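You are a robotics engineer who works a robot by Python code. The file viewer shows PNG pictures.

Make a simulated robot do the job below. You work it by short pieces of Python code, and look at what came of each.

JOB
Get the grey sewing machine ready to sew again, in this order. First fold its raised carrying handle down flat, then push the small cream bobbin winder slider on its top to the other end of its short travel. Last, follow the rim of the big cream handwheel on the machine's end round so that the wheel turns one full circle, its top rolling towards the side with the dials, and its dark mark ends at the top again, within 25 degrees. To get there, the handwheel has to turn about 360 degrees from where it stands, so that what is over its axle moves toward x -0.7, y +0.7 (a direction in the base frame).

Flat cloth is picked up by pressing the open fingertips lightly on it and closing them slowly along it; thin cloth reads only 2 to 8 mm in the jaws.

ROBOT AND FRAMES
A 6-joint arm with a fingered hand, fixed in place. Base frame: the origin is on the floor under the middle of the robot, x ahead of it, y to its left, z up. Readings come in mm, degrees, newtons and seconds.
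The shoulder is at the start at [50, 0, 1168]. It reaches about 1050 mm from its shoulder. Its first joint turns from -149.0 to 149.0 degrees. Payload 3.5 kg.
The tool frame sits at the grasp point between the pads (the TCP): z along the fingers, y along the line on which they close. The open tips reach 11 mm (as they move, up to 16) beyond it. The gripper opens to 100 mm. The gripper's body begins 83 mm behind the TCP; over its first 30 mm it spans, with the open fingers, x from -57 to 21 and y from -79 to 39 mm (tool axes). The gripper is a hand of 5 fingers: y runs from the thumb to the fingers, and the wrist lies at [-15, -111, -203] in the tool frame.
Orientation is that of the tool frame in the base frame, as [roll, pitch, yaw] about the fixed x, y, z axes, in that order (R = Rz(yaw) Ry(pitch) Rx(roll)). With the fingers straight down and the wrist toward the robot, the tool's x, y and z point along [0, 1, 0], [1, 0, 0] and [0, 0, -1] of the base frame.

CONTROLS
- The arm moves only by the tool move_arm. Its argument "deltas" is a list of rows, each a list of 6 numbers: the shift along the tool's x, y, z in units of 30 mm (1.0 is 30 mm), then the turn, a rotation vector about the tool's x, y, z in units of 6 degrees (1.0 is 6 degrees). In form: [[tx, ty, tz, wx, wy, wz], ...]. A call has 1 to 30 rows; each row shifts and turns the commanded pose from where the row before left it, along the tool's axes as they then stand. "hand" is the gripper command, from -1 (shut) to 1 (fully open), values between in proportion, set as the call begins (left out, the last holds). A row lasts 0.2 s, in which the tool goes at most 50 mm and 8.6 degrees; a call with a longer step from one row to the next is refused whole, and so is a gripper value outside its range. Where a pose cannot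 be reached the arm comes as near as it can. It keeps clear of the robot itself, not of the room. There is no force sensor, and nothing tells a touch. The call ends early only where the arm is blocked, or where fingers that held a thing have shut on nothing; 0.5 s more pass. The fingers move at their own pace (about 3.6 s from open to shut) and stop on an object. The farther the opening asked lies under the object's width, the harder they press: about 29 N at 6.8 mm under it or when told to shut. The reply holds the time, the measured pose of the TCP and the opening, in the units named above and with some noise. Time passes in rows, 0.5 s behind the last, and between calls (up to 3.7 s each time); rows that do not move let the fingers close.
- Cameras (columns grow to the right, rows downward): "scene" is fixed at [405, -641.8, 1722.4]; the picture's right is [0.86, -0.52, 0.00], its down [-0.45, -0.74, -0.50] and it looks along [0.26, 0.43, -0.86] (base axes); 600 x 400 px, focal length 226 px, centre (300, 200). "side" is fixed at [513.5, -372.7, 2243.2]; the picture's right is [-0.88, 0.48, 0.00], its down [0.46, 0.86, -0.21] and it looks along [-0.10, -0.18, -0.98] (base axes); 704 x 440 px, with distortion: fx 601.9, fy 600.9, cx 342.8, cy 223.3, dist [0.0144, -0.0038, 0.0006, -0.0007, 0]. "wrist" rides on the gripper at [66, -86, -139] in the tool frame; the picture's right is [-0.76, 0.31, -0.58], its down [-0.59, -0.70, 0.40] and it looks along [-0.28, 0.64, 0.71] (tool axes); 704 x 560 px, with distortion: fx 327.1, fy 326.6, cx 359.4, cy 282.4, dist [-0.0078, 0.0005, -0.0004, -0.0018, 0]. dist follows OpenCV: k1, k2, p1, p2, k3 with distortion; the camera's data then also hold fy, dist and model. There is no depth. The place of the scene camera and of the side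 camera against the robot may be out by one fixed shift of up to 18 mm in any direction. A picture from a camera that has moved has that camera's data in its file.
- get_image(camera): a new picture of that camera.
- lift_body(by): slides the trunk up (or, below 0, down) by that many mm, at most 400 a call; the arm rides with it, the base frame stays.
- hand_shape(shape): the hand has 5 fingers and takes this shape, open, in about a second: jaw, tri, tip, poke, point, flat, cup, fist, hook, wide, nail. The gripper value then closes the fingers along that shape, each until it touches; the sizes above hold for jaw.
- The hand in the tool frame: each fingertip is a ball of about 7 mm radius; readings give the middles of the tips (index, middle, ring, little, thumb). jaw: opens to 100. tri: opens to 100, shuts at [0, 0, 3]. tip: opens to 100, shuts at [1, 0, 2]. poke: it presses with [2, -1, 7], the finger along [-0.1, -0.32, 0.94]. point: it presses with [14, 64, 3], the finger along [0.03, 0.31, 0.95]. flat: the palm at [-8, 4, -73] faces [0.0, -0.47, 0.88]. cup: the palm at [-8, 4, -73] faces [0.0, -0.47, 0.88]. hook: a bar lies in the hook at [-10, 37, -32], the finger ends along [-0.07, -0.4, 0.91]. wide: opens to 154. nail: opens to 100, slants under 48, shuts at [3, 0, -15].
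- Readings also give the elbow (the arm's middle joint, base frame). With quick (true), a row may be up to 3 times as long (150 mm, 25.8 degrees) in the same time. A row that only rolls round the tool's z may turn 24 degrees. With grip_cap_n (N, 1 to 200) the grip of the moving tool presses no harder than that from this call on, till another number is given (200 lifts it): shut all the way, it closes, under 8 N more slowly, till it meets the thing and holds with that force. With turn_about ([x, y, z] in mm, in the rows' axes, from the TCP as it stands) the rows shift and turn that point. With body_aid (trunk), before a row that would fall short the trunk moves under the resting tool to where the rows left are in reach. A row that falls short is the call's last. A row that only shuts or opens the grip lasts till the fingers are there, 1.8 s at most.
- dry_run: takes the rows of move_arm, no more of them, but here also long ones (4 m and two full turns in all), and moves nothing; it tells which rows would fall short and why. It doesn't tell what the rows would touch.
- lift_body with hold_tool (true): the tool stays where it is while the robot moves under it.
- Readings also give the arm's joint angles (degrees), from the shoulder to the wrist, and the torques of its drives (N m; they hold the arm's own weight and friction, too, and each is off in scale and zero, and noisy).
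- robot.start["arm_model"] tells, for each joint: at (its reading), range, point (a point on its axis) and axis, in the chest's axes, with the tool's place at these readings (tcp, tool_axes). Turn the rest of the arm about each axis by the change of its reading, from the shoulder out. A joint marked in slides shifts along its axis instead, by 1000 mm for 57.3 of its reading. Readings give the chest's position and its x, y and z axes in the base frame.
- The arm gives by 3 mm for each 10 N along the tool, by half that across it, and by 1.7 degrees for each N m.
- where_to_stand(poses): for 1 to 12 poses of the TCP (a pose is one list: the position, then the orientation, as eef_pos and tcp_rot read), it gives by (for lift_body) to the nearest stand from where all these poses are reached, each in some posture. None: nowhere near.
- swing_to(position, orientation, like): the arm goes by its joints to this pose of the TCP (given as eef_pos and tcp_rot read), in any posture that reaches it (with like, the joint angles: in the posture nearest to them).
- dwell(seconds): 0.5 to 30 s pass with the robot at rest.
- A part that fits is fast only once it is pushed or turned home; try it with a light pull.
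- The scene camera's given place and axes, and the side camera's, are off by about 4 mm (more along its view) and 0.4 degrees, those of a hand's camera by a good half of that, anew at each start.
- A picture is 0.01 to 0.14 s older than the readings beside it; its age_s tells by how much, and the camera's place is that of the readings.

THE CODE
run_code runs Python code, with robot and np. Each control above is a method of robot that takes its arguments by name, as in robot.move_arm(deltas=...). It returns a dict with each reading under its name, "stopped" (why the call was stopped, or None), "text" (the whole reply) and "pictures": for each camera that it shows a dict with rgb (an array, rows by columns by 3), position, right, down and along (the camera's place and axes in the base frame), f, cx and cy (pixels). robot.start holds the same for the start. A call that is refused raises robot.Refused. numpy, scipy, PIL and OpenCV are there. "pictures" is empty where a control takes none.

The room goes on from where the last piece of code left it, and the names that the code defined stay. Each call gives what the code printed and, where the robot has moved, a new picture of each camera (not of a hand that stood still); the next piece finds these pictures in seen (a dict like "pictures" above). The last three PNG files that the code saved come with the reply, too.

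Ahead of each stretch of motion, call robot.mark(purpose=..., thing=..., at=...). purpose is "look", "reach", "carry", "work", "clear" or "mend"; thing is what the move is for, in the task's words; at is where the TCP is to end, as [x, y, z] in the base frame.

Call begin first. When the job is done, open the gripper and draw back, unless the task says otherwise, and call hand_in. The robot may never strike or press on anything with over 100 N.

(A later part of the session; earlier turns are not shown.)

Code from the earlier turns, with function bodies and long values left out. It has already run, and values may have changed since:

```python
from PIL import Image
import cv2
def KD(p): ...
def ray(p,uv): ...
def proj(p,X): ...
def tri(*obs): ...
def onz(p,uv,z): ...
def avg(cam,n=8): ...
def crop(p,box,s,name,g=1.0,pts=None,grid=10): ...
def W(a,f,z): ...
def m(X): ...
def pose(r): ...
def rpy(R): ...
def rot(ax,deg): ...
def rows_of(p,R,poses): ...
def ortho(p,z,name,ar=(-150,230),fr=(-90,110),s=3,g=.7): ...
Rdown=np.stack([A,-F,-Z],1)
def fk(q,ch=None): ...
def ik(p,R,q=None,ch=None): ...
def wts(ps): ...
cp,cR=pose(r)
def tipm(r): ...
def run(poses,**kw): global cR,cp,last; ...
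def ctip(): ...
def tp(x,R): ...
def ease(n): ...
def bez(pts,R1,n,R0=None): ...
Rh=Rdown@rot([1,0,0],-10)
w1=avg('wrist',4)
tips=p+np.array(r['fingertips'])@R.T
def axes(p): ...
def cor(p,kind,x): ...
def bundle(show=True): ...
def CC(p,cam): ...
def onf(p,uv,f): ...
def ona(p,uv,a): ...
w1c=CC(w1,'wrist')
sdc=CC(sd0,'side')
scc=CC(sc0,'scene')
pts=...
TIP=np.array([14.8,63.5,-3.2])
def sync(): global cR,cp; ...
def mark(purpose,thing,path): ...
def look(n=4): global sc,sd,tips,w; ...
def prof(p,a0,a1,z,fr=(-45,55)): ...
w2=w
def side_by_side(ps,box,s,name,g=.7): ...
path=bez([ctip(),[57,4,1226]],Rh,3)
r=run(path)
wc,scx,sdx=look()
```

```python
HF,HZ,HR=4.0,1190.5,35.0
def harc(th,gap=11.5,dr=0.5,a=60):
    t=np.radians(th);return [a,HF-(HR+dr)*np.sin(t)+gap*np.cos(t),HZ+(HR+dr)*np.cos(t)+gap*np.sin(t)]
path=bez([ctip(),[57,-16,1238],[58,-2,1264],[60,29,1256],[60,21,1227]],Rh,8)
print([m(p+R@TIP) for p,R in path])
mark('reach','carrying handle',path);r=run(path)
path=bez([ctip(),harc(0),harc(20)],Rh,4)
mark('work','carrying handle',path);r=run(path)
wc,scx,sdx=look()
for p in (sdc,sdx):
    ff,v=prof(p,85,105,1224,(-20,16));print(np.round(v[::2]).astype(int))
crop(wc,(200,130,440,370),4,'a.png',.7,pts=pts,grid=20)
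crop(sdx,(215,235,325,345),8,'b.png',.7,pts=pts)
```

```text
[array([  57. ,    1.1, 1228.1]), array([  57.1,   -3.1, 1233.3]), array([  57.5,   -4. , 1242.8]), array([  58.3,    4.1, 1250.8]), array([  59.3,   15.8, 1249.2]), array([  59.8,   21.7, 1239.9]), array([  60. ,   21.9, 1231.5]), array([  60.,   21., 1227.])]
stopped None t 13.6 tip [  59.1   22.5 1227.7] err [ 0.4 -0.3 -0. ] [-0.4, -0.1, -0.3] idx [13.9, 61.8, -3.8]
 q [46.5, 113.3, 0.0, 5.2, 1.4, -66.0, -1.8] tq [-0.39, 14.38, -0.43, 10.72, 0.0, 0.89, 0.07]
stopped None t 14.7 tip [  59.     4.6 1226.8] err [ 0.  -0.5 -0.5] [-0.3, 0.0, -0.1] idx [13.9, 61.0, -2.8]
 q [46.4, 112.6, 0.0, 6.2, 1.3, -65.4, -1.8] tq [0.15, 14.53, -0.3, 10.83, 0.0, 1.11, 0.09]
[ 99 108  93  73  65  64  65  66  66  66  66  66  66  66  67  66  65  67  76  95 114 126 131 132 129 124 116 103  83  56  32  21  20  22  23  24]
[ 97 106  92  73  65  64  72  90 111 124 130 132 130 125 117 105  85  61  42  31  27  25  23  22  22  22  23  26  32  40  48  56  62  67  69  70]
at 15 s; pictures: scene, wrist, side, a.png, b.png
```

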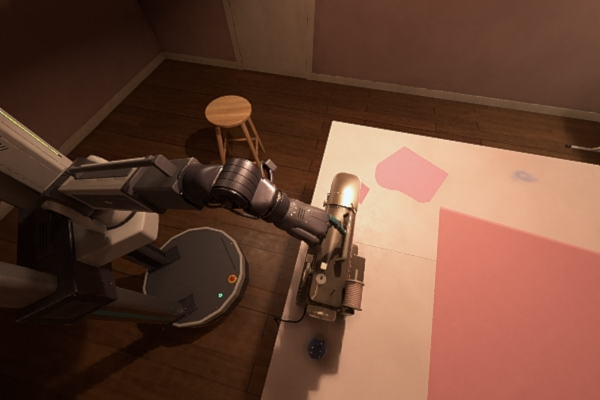

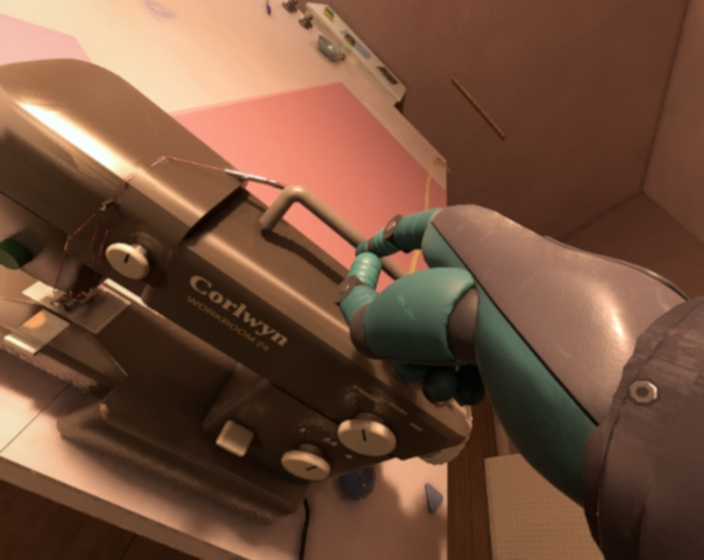

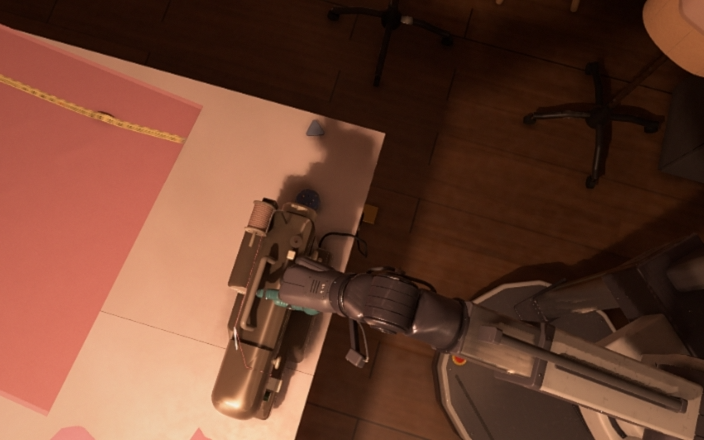

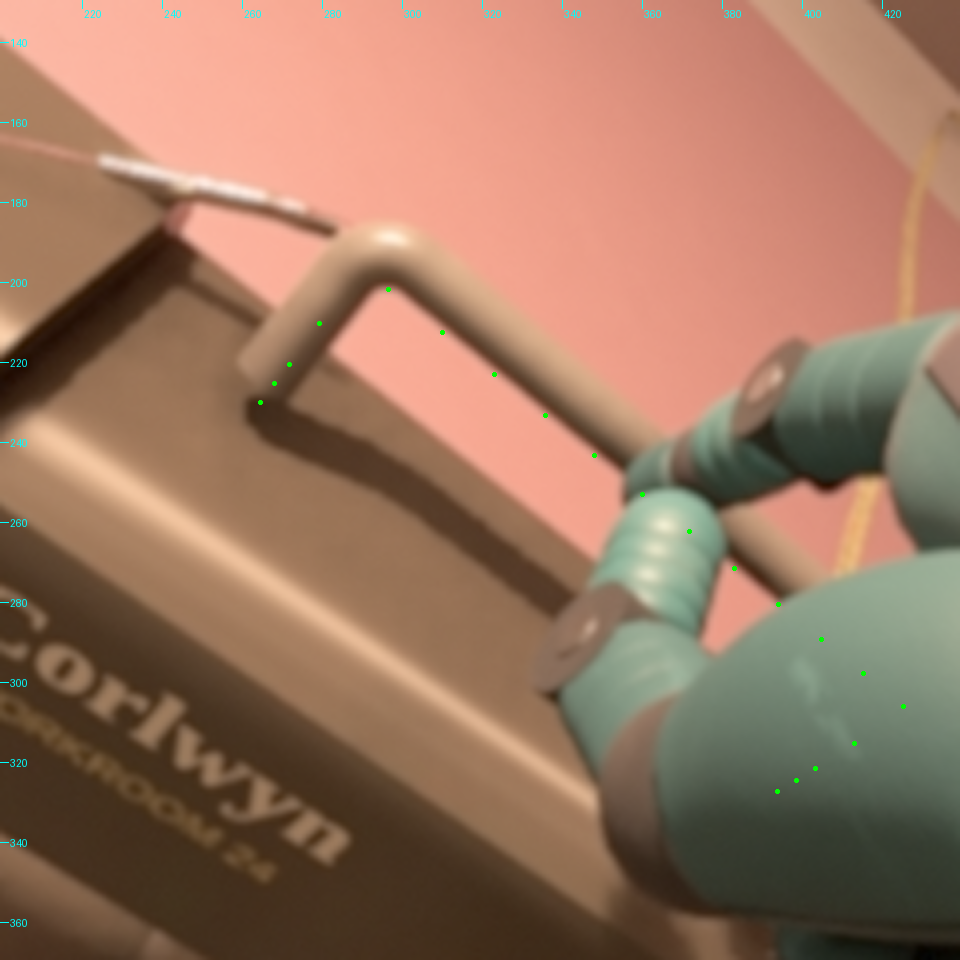

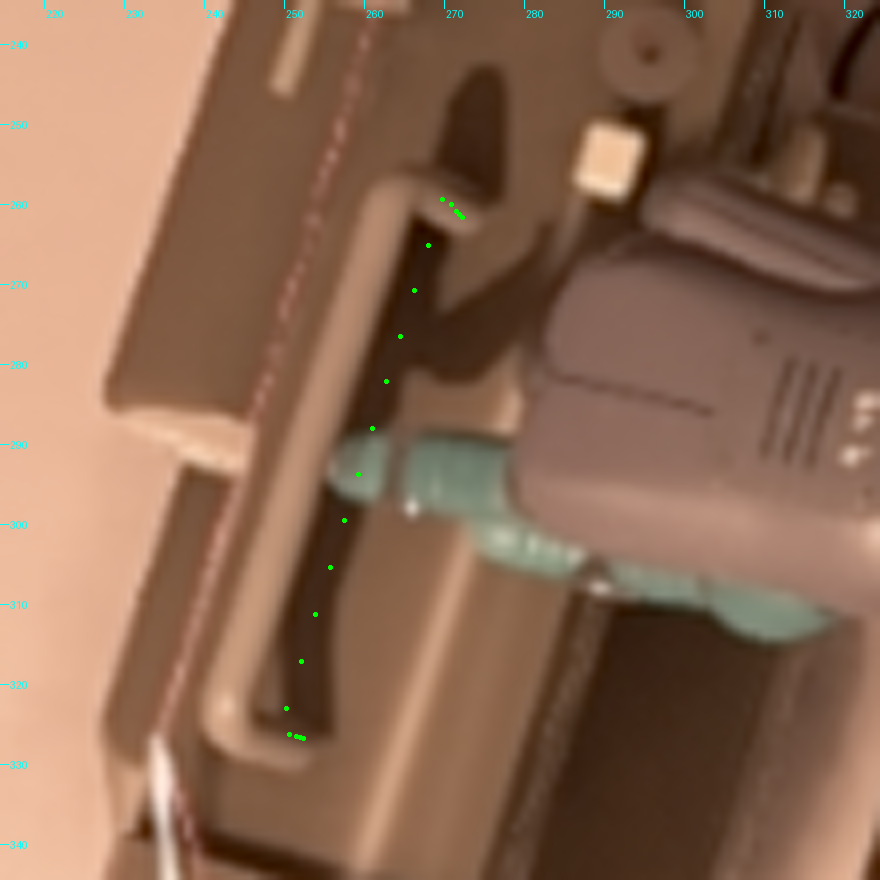

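```python
HZ,HR=1192.5,33.5
Rv=Rdown@rot([1,0,0],0)
n=8;path=[]
for t in ease(n): path.append(tp(harc(20+73*t),Rdown@rot([1,0,0],-10+10*t)))
mark('work','carrying handle',path);r=run(path)
wc,scx,sdx=look()
def hpts(th):
    t=np.radians(th);return [W(a,HF-HR*np.sin(t),HZ+HR*np.cos(t)) for a in range(10,110,10)]+[W(a,HF-q*np.sin(t),HZ+q*np.cos(t)) for a in(-2,115.5) for q in (0,10,20,30)]
crop(wc,(180,130,420,370),4,'a.png',.7,pts=hpts(90),grid=20)
crop(sdx,(215,235,325,345),8,'b.png',.7,pts=hpts(90))
crop(scx,(290,190,380,290),9,'c.png',.7,pts=hpts(90))
```

```text
stopped None t 16.8 tip [  59.1  -31.7 1204.9] err [ 0.7 -1.5  1.1] [-0.5, 0.1, -0.1] idx [13.3, 63.1, -4.3]
 q [46.2, 111.1, 0.0, 9.8, 0.9, -73.6, -1.7] tq [-0.02, 15.61, -0.42, 8.81, -0.02, 0.51, 0.08]
at 17 s; pictures: scene, wrist, side, a.png, b.png, c.png
```

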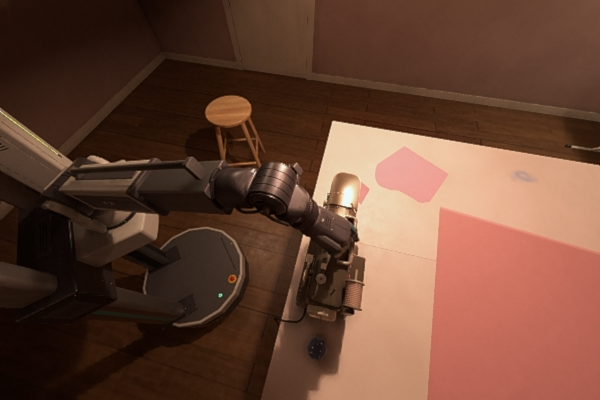

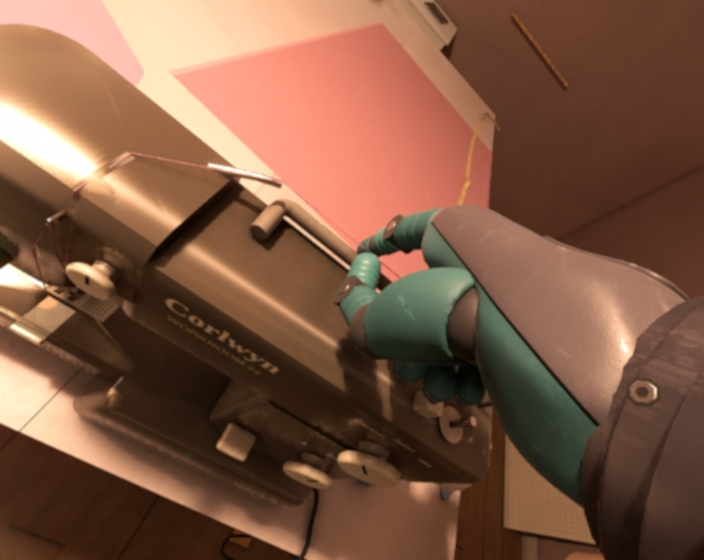

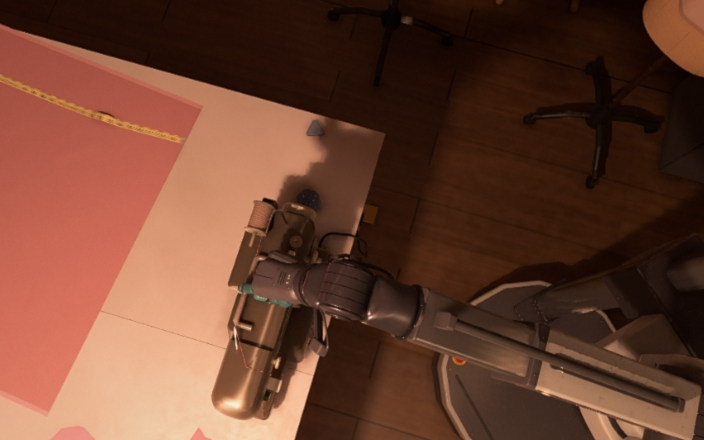

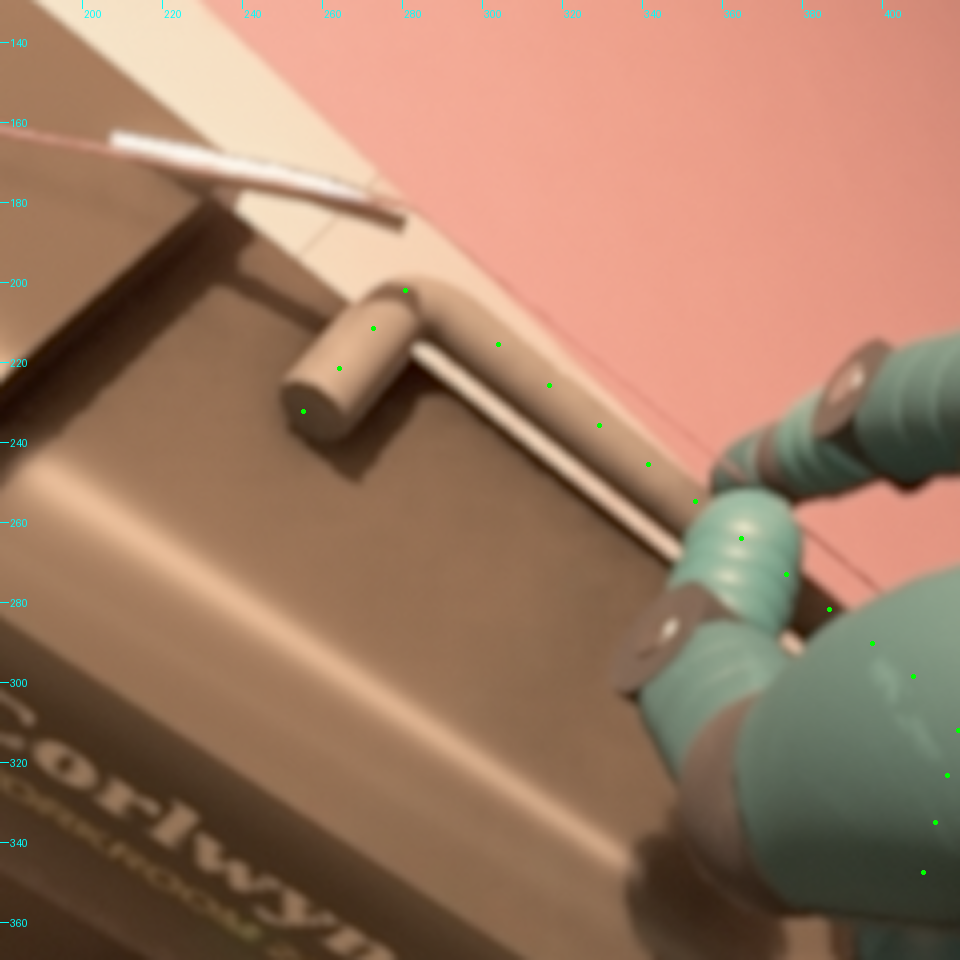

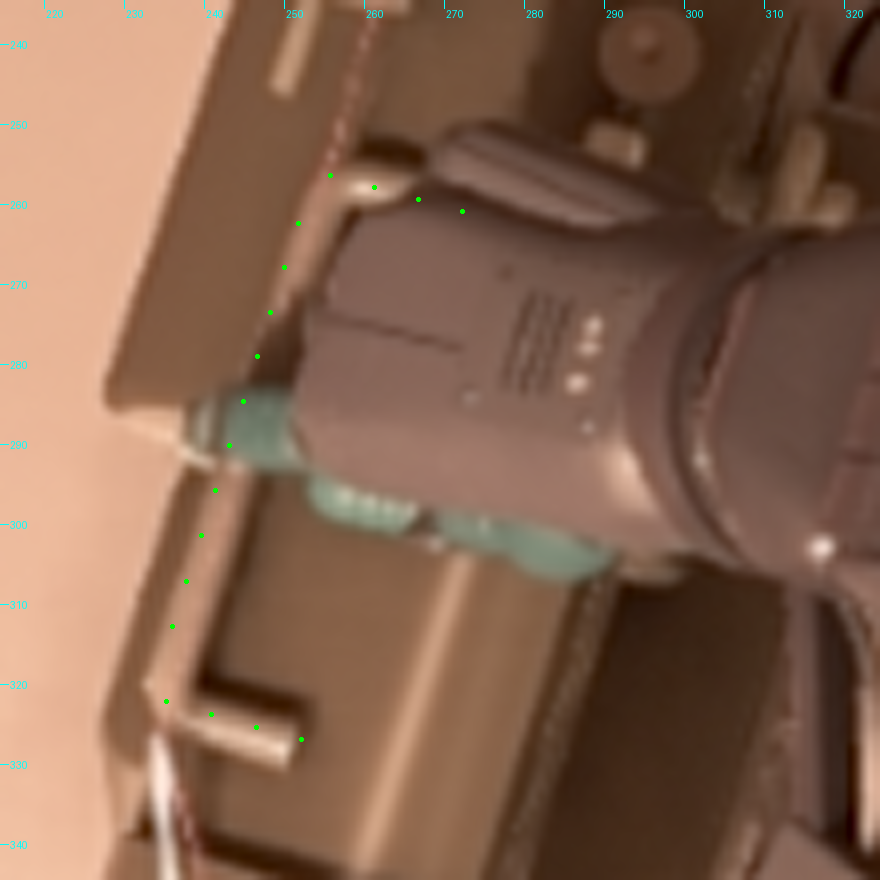

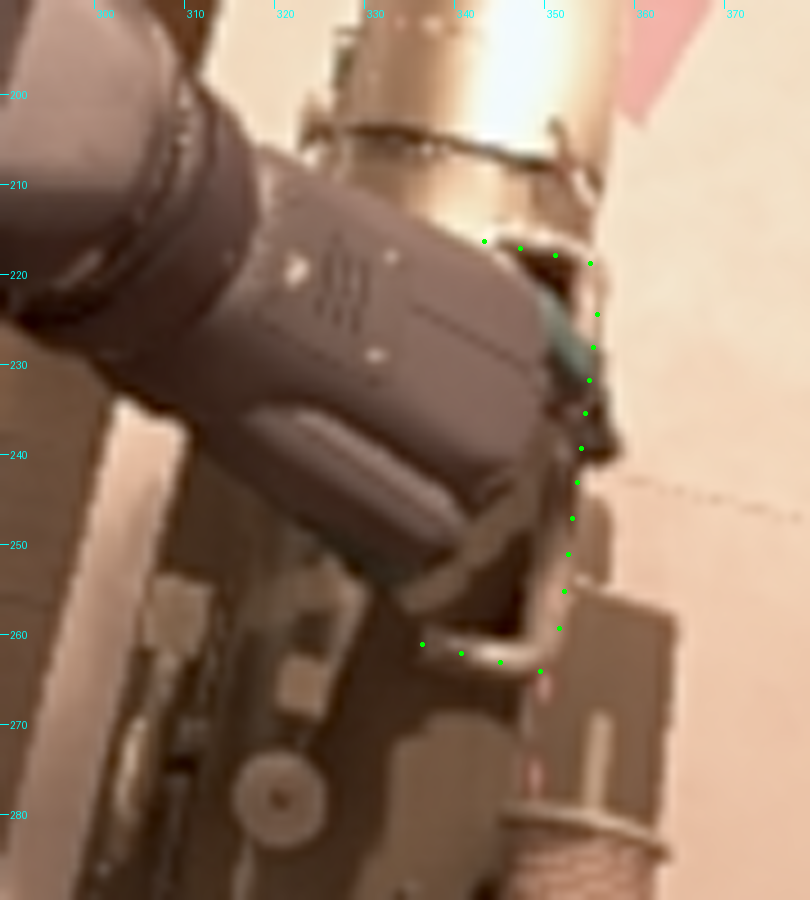

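```python
w3=w
X,e=tri((wc,(258,232)),(sdx,(251.3,327.3)));print('leg end',m(X),e)
X,e=tri((wc,(282,206)),(sdx,(236.3,321.5)));print('corner',m(X),e)
ff,v=prof(sdx,85,100,1194,(-40,-14));print(np.round(v[::2]).astype(int))
for uv in [(303,215),(320,229),(340,246)]: print(onf(wc,uv,-27.5))
crop(wc,(380,360,520,500),7,'a.png',.6,pts=[W(-20.8,32.3,1201.3),W(-46.9,32.4,1189.9),W(-46.9,32.4,1211)])
ortho(sdc,1190,'b.png',ar=(-70,20),fr=(0,65),s=11,g=.6)
ortho(w1c,1189,'c.png',ar=(-70,20),fr=(0,65),s=11,g=.6)
```

```text
leg end [ 115.5    2.7 1192.4] [array([-1.4, -0.9]), array([ 0.1, -0.5])]
corner [ 113.7  -24.8 1191.7] [array([-0.1, -0.1]), array([ 0. , -0.1])]
[162 146 109  74  60  58  60  62  71  91 109 119 124 126 126 120 108  90  68  46  32  29  34  42  48  51]
[ 100.8  -27.5 1194.2]
[  87.5  -27.5 1194. ]
[  70.9  -27.5 1193.3]
at 17 s; pictures: a.png, b.png, c.png
```

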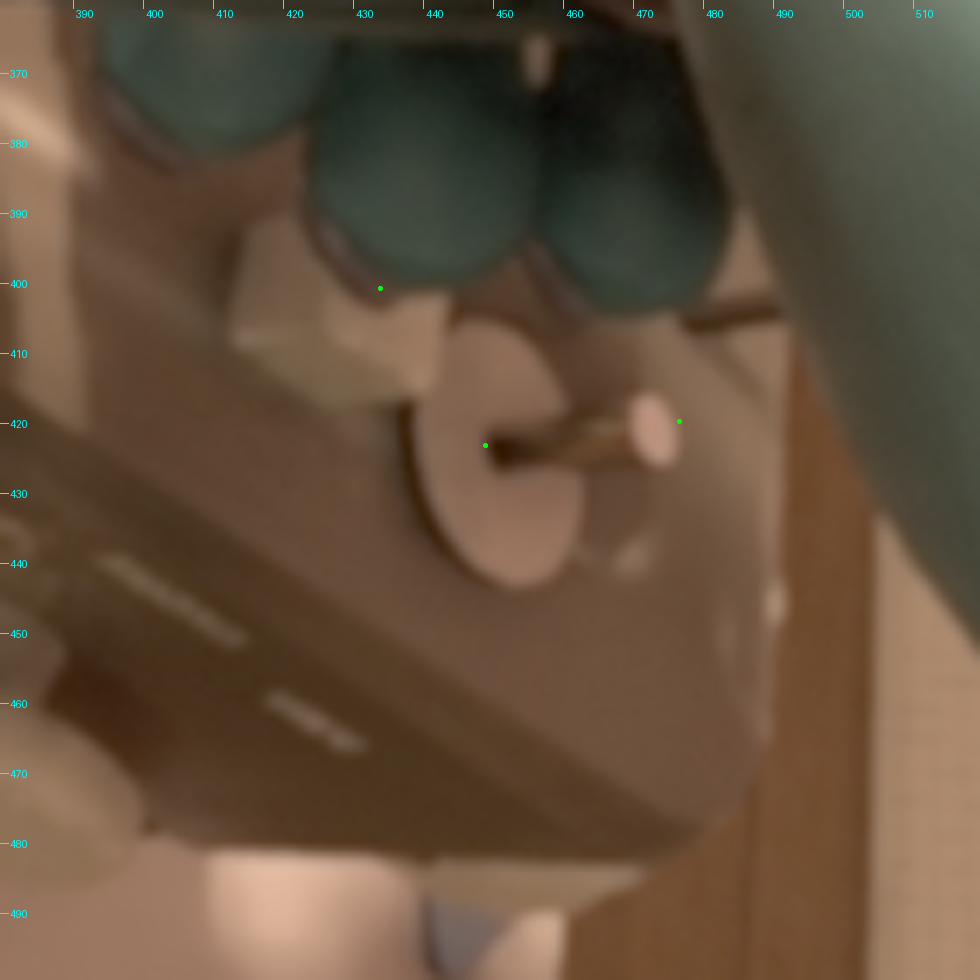

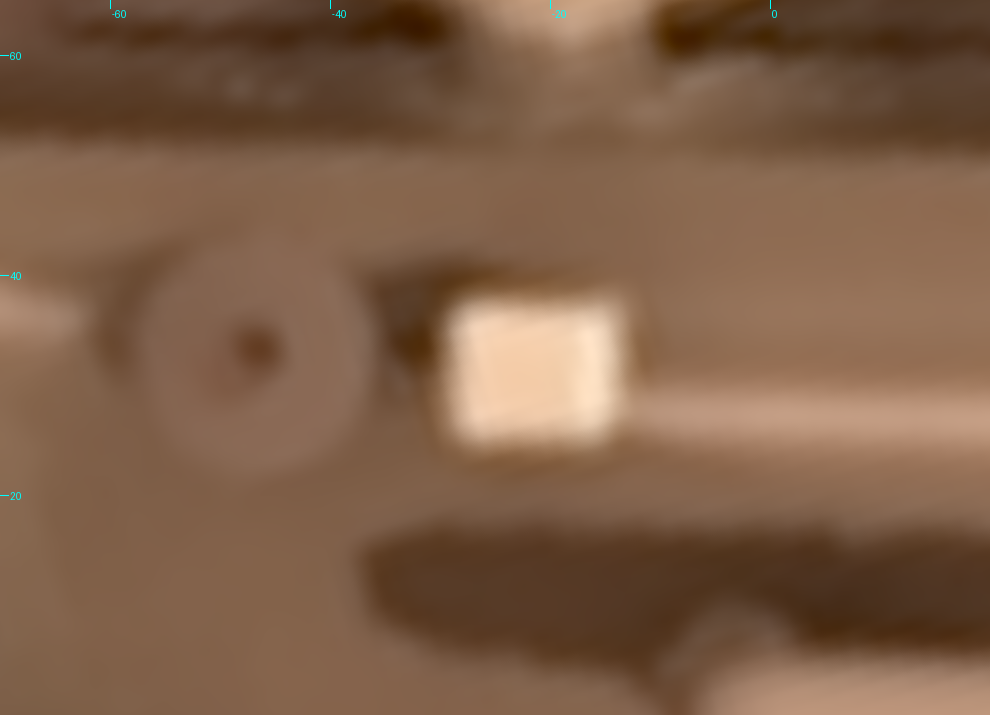

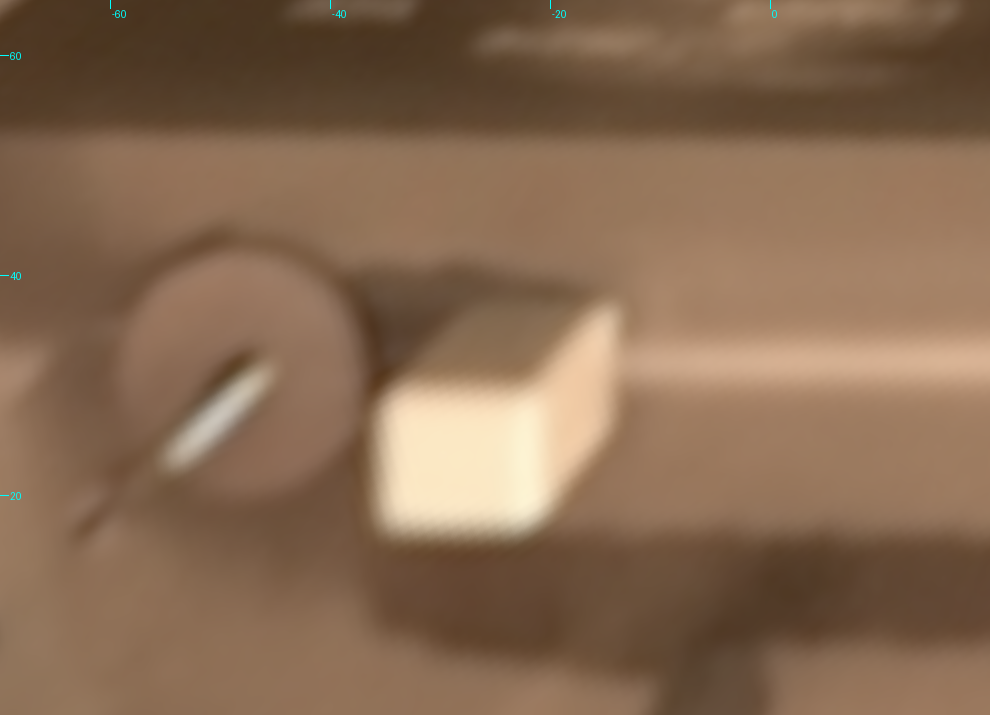

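```python
path=bez([ctip(),[58,-26,1230],[2,32.3,1228],[-1,32.3,1198]],Rv,8)
mark('reach','bobbin winder slider',path);r=run(path)
path=bez([ctip(),[-15,32.3,1198]],Rv,4)
mark('work','bobbin winder slider',path);r=run(path)
wc,scx,sdx=look()
def spts(da=0): return [W(a+da,f,z) for a in(-28,-13.6) for f in(26.3,38.3) for z in(1189,1201.3)]
crop(wc,(300,180,460,340),6,'a.png',.6,pts=spts(),grid=20)
crop(sdx,(255,215,335,295),10,'b.png',.6,pts=spts())
crop(scx,(295,235,355,295),13,'c.png',.6,pts=spts())
```

```text
stopped None t 18.7 tip [  -1.4   33.  1198.7] err [ 0.3 -0.7  0.4] [-0.4, 0.1, -0.1] idx [14.2, 62.1, -3.1]
 q [52.7, 112.7, 0.0, 6.7, 5.0, -75.7, -7.9] tq [0.37, 14.33, -0.31, 10.35, 0.09, 0.83, 0.0]
stopped None t 20.0 tip [  -8.5   33.2 1198.9] err [ 3.3 -0.7  0.2] [-0.2, 0.3, 0.5] idx [17.5, 62.1, -3.8]
 q [54.1, 112.6, 0.0, 6.8, 6.2, -75.8, -9.8] tq [3.58, 14.76, -0.31, 11.8, -1.09, 1.12, 0.13]
at 20 s; pictures: scene, wrist, side, a.png, b.png, c.png
```

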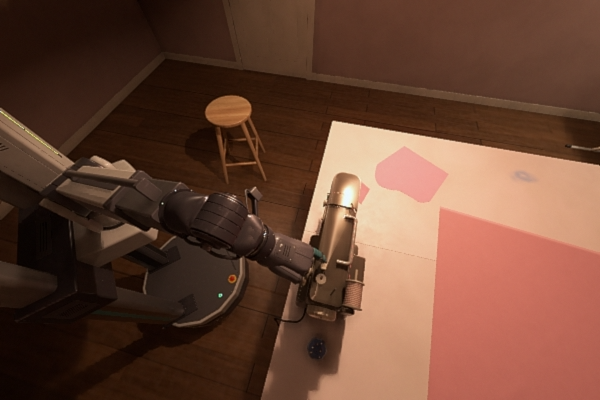

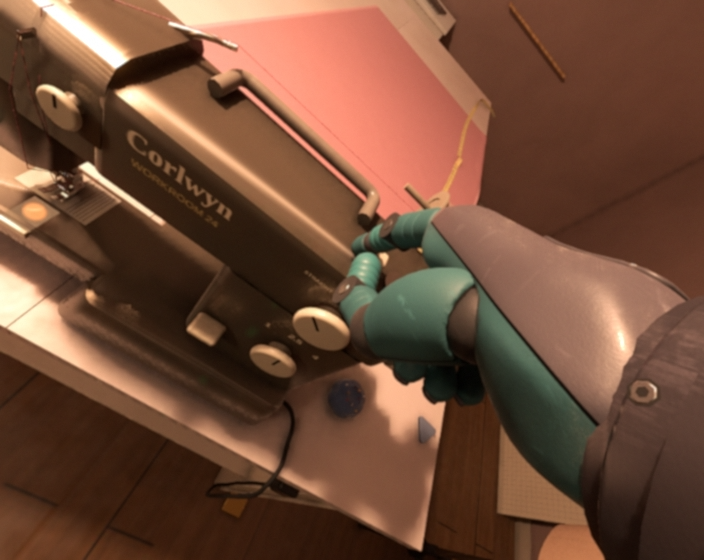

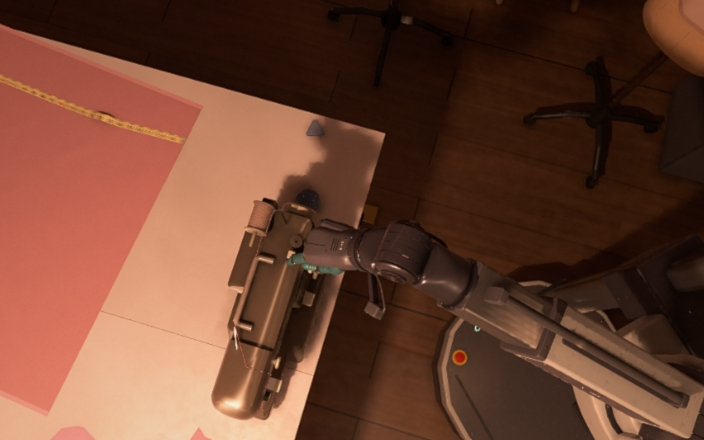

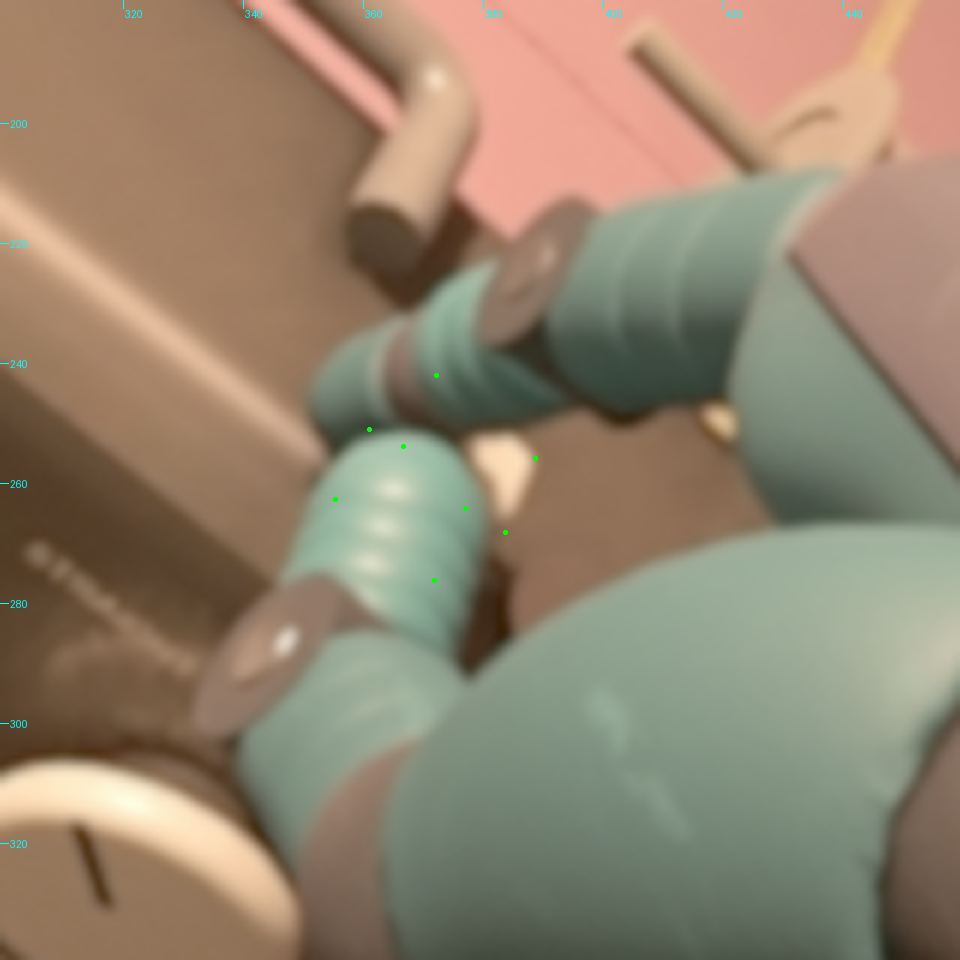

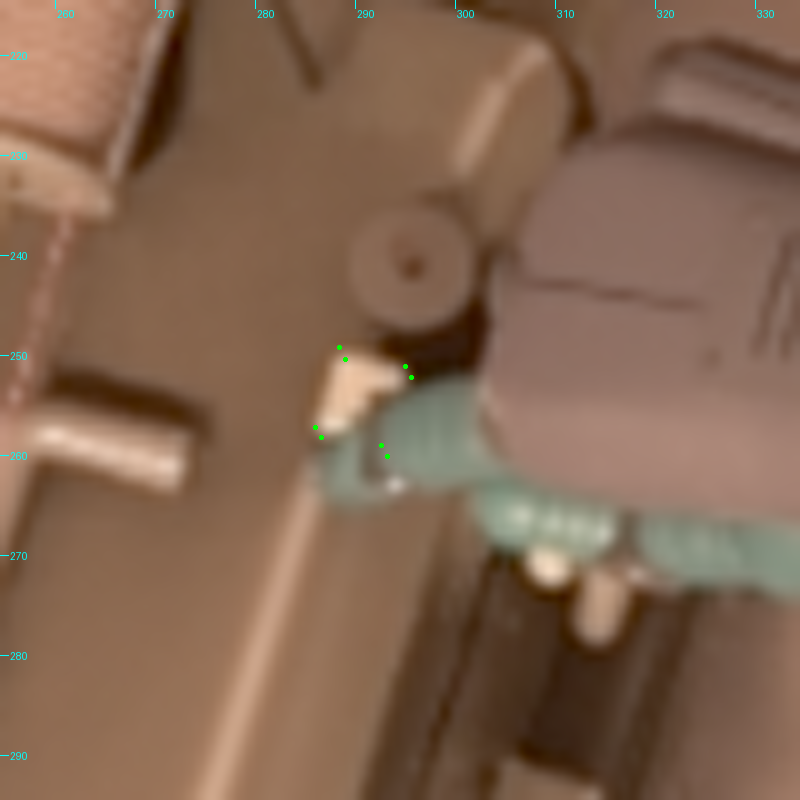

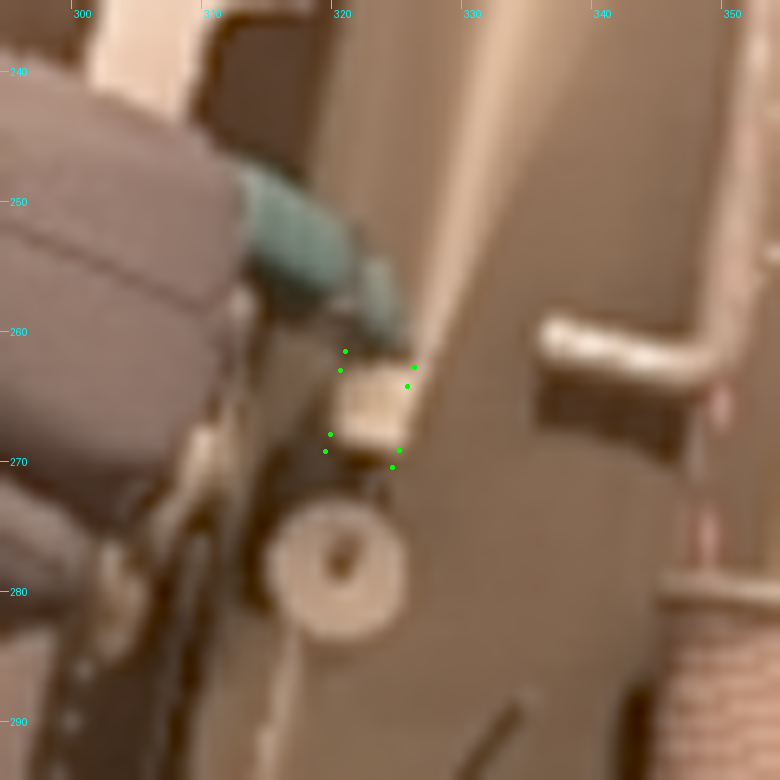

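```python
def profa(p,f0,f1,z,ar):
    aa=np.arange(ar[0],ar[1],.5);out=[]
    for f in np.linspace(f0,f1,8):
        uv=proj(p,[W(a,f,z) for a in aa]).astype(np.float32)
        out.append(cv2.remap(p['fl'].mean(2).astype(np.float32),uv[None,:,0],uv[None,:,1],cv2.INTER_CUBIC)[0])
    return aa,np.mean(out,0)
for p in (sdc,sdx,scc,scx): print(np.round(profa(p,28,33,1201,(-35,-20))[1][::2]).astype(int))
for p in (sdc,sdx,scc,scx): print(np.round(prof(p,-26,-18,1201,(20,33))[1][::2]).astype(int))
w4=w
crop(CC(w3,'wrist'),(395,380,475,450),14,'a.png',.5)
crop(w1c,(320,360,400,430),14,'b.png',.7)
```

```text
[ 52  44  42  43  40  40  53  81 122 160 179 181 179 178 178]
[ 50  41  38  39  38  38  49  74 111 145 162 166 163 157 155]
[ 39  41  39  29  24  37  67 114 160 195 203 200 198 194 193]
[ 29  31  30  24  21  31  54  92 129 158 165 160 152 144 140]
[ 49  52  52  50  49  58  86 128 162 179 180 179 178]
[ 54  53  52  50  49  59  86 124 153 165 164 162 152]
[ 57  53  49  49  65  95 139 178 201 203 198 194 192]
[ 57  55  52  53  67  91 125 150 161 159 151 146 143]
at 20 s; pictures: a.png, b.png
```

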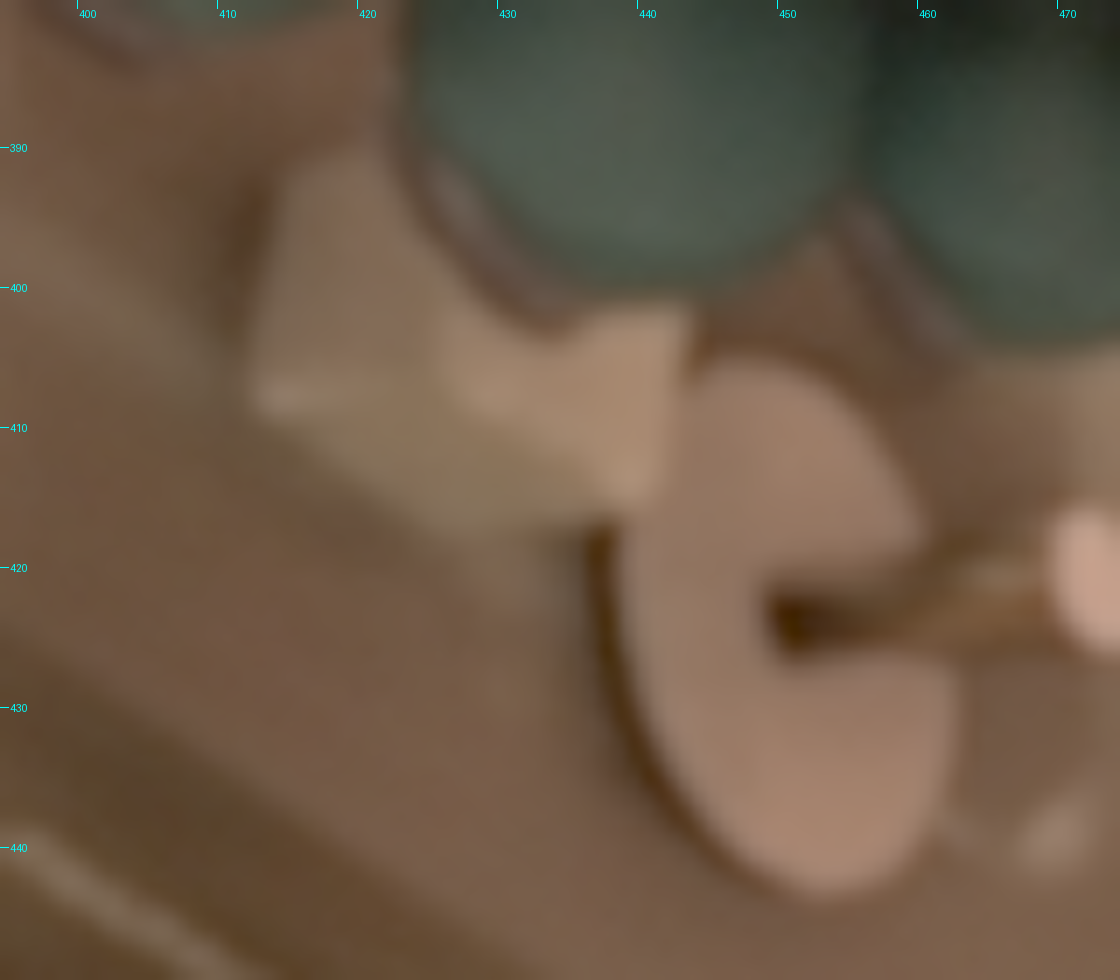

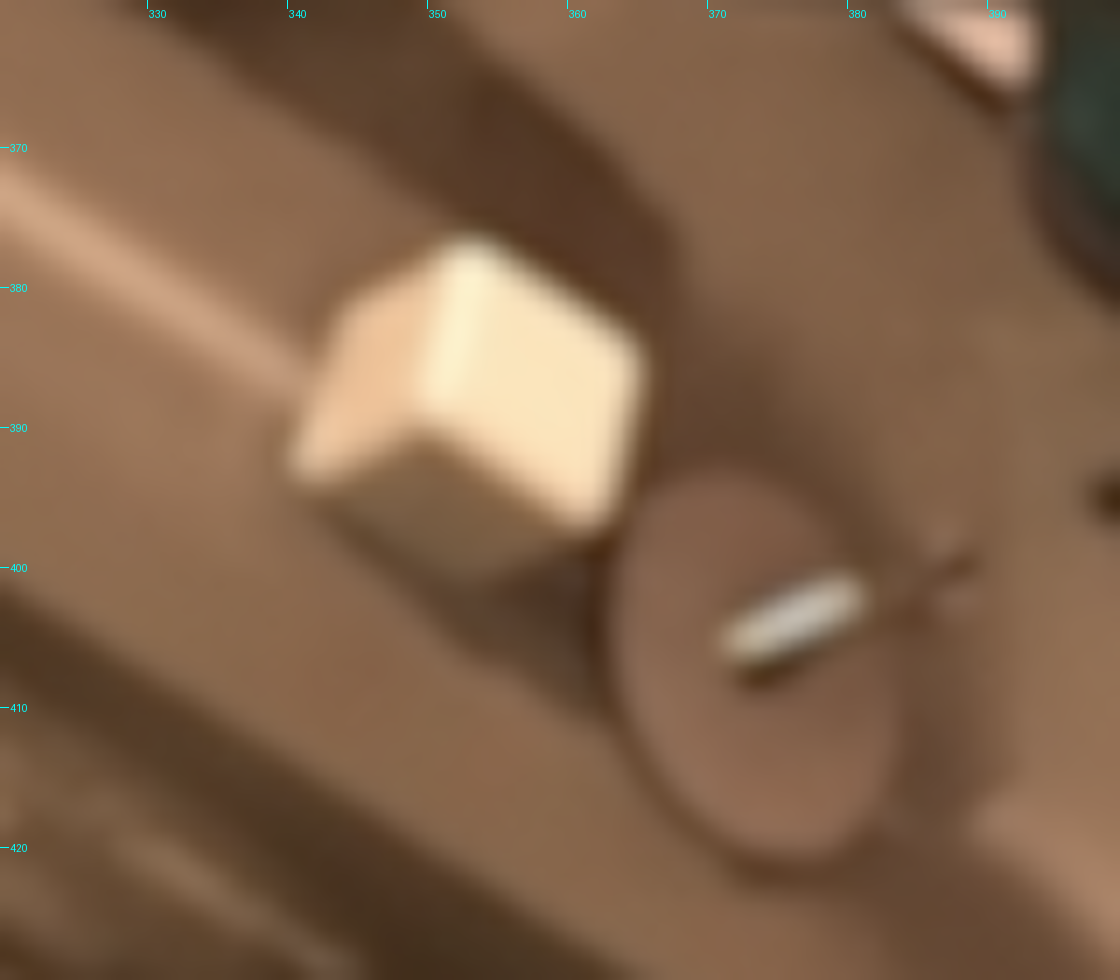

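```python
print(tipm(last))
ortho(sdx,1198.5,'a.png',ar=(-60,20),fr=(10,65),s=12,g=.6)
ortho(scx,1198.5,'b.png',ar=(-60,20),fr=(10,65),s=12,g=.6)
X,e=tri((CC(w3,'wrist'),(472.8,421)),(w1c,(388,400)),(sdc,(294.3,239.5)));print(m(X),e)
```

```text
[  -8.5   33.2 1198.9]
[ -46.3   32.6 1209. ] [array([ 0.2, -1. ]), array([-0.3,  0.2]), array([ 0.2, -0.1])]
at 20 s; pictures: a.png, b.png
```

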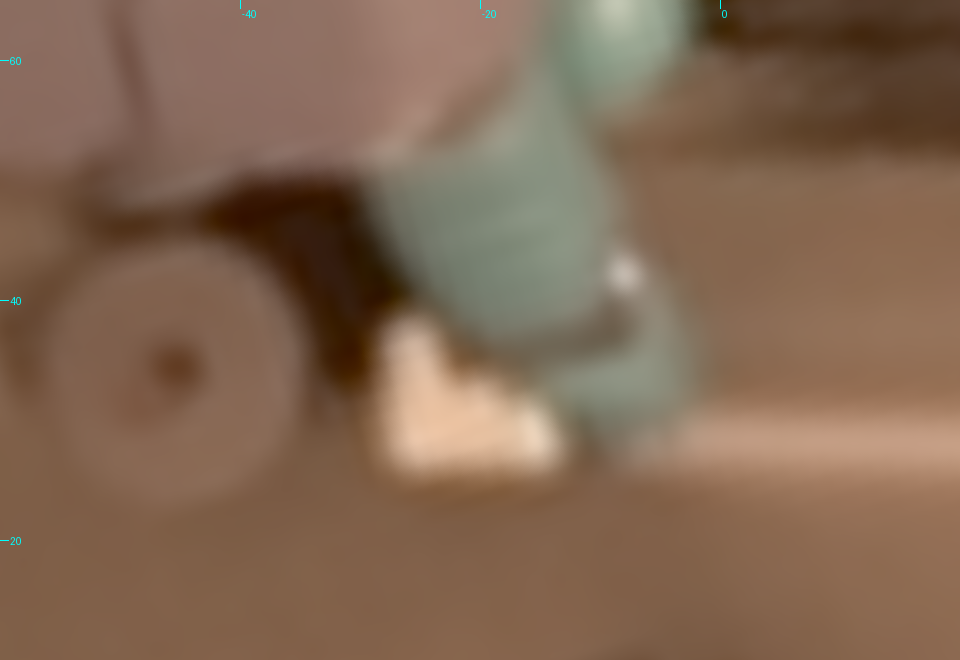

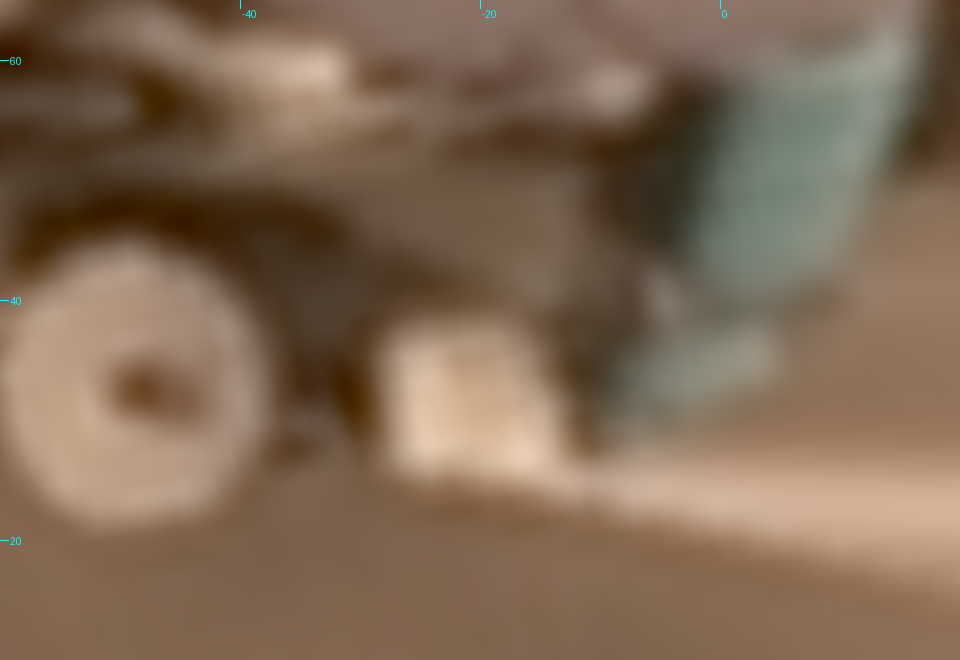

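```python
path=bez([ctip(),[3,32.5,1203],[-10,33.5,1232],[-38,34.5,1230],[-35.2,34.5,1199]],Rv,9)
print([m(p+R@TIP) for p,R in path])
mark('reach','bobbin winder slider',path);r=run(path)
path=bez([ctip(),[-24.5,33,1198.5]],Rv,4)
mark('work','bobbin winder slider',path);r=run(path)
wc,scx,sdx=look()
ortho(sdx,1201,'a.png',ar=(-60,20),fr=(10,65),s=12,g=.6)
ortho(scx,1201,'b.png',ar=(-60,20),fr=(10,65),s=12,g=.6)
crop(wc,(290,170,450,330),6,'c.png',.6,pts=spts(),grid=20)
```

```text
[array([ -12.7,   32.3, 1198.8]), array([  -9.4,   32.4, 1201.4]), array([  -7.4,   32.7, 1207.7]), array([ -11.2,   33.2, 1216.6]), array([ -20.9,   33.8, 1221.7]), array([ -30.1,   34.2, 1218.4]), array([ -34.6,   34.4, 1210.1]), array([ -35.4,   34.5, 1203.1]), array([ -35.2,   34.5, 1199. ])]
stopped None t 22.1 tip [ -35.8   35.8 1198.8] err [ 0.1 -0.3 -0.2] [-0.3, 0.0, -0.1] idx [14.2, 61.9, -2.9]
 q [56.3, 112.6, 0.0, 6.8, 7.2, -76.0, -11.3] tq [-0.47, 15.1, -0.27, 10.75, 0.09, 0.81, 0.14]
stopped None t 23.4 tip [ -32.8   34.3 1199.4] err [-3.2 -0.5 -0.6] [-0.5, 0.1, -0.7] idx [10.4, 61.6, -4.2]
 q [55.2, 112.6, 0.0, 6.8, 6.1, -75.6, -9.7] tq [-4.7, 13.9, -0.3, 10.71, 1.64, 0.7, 0.05]
at 23 s; pictures: scene, wrist, side, a.png, b.png, c.png
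```

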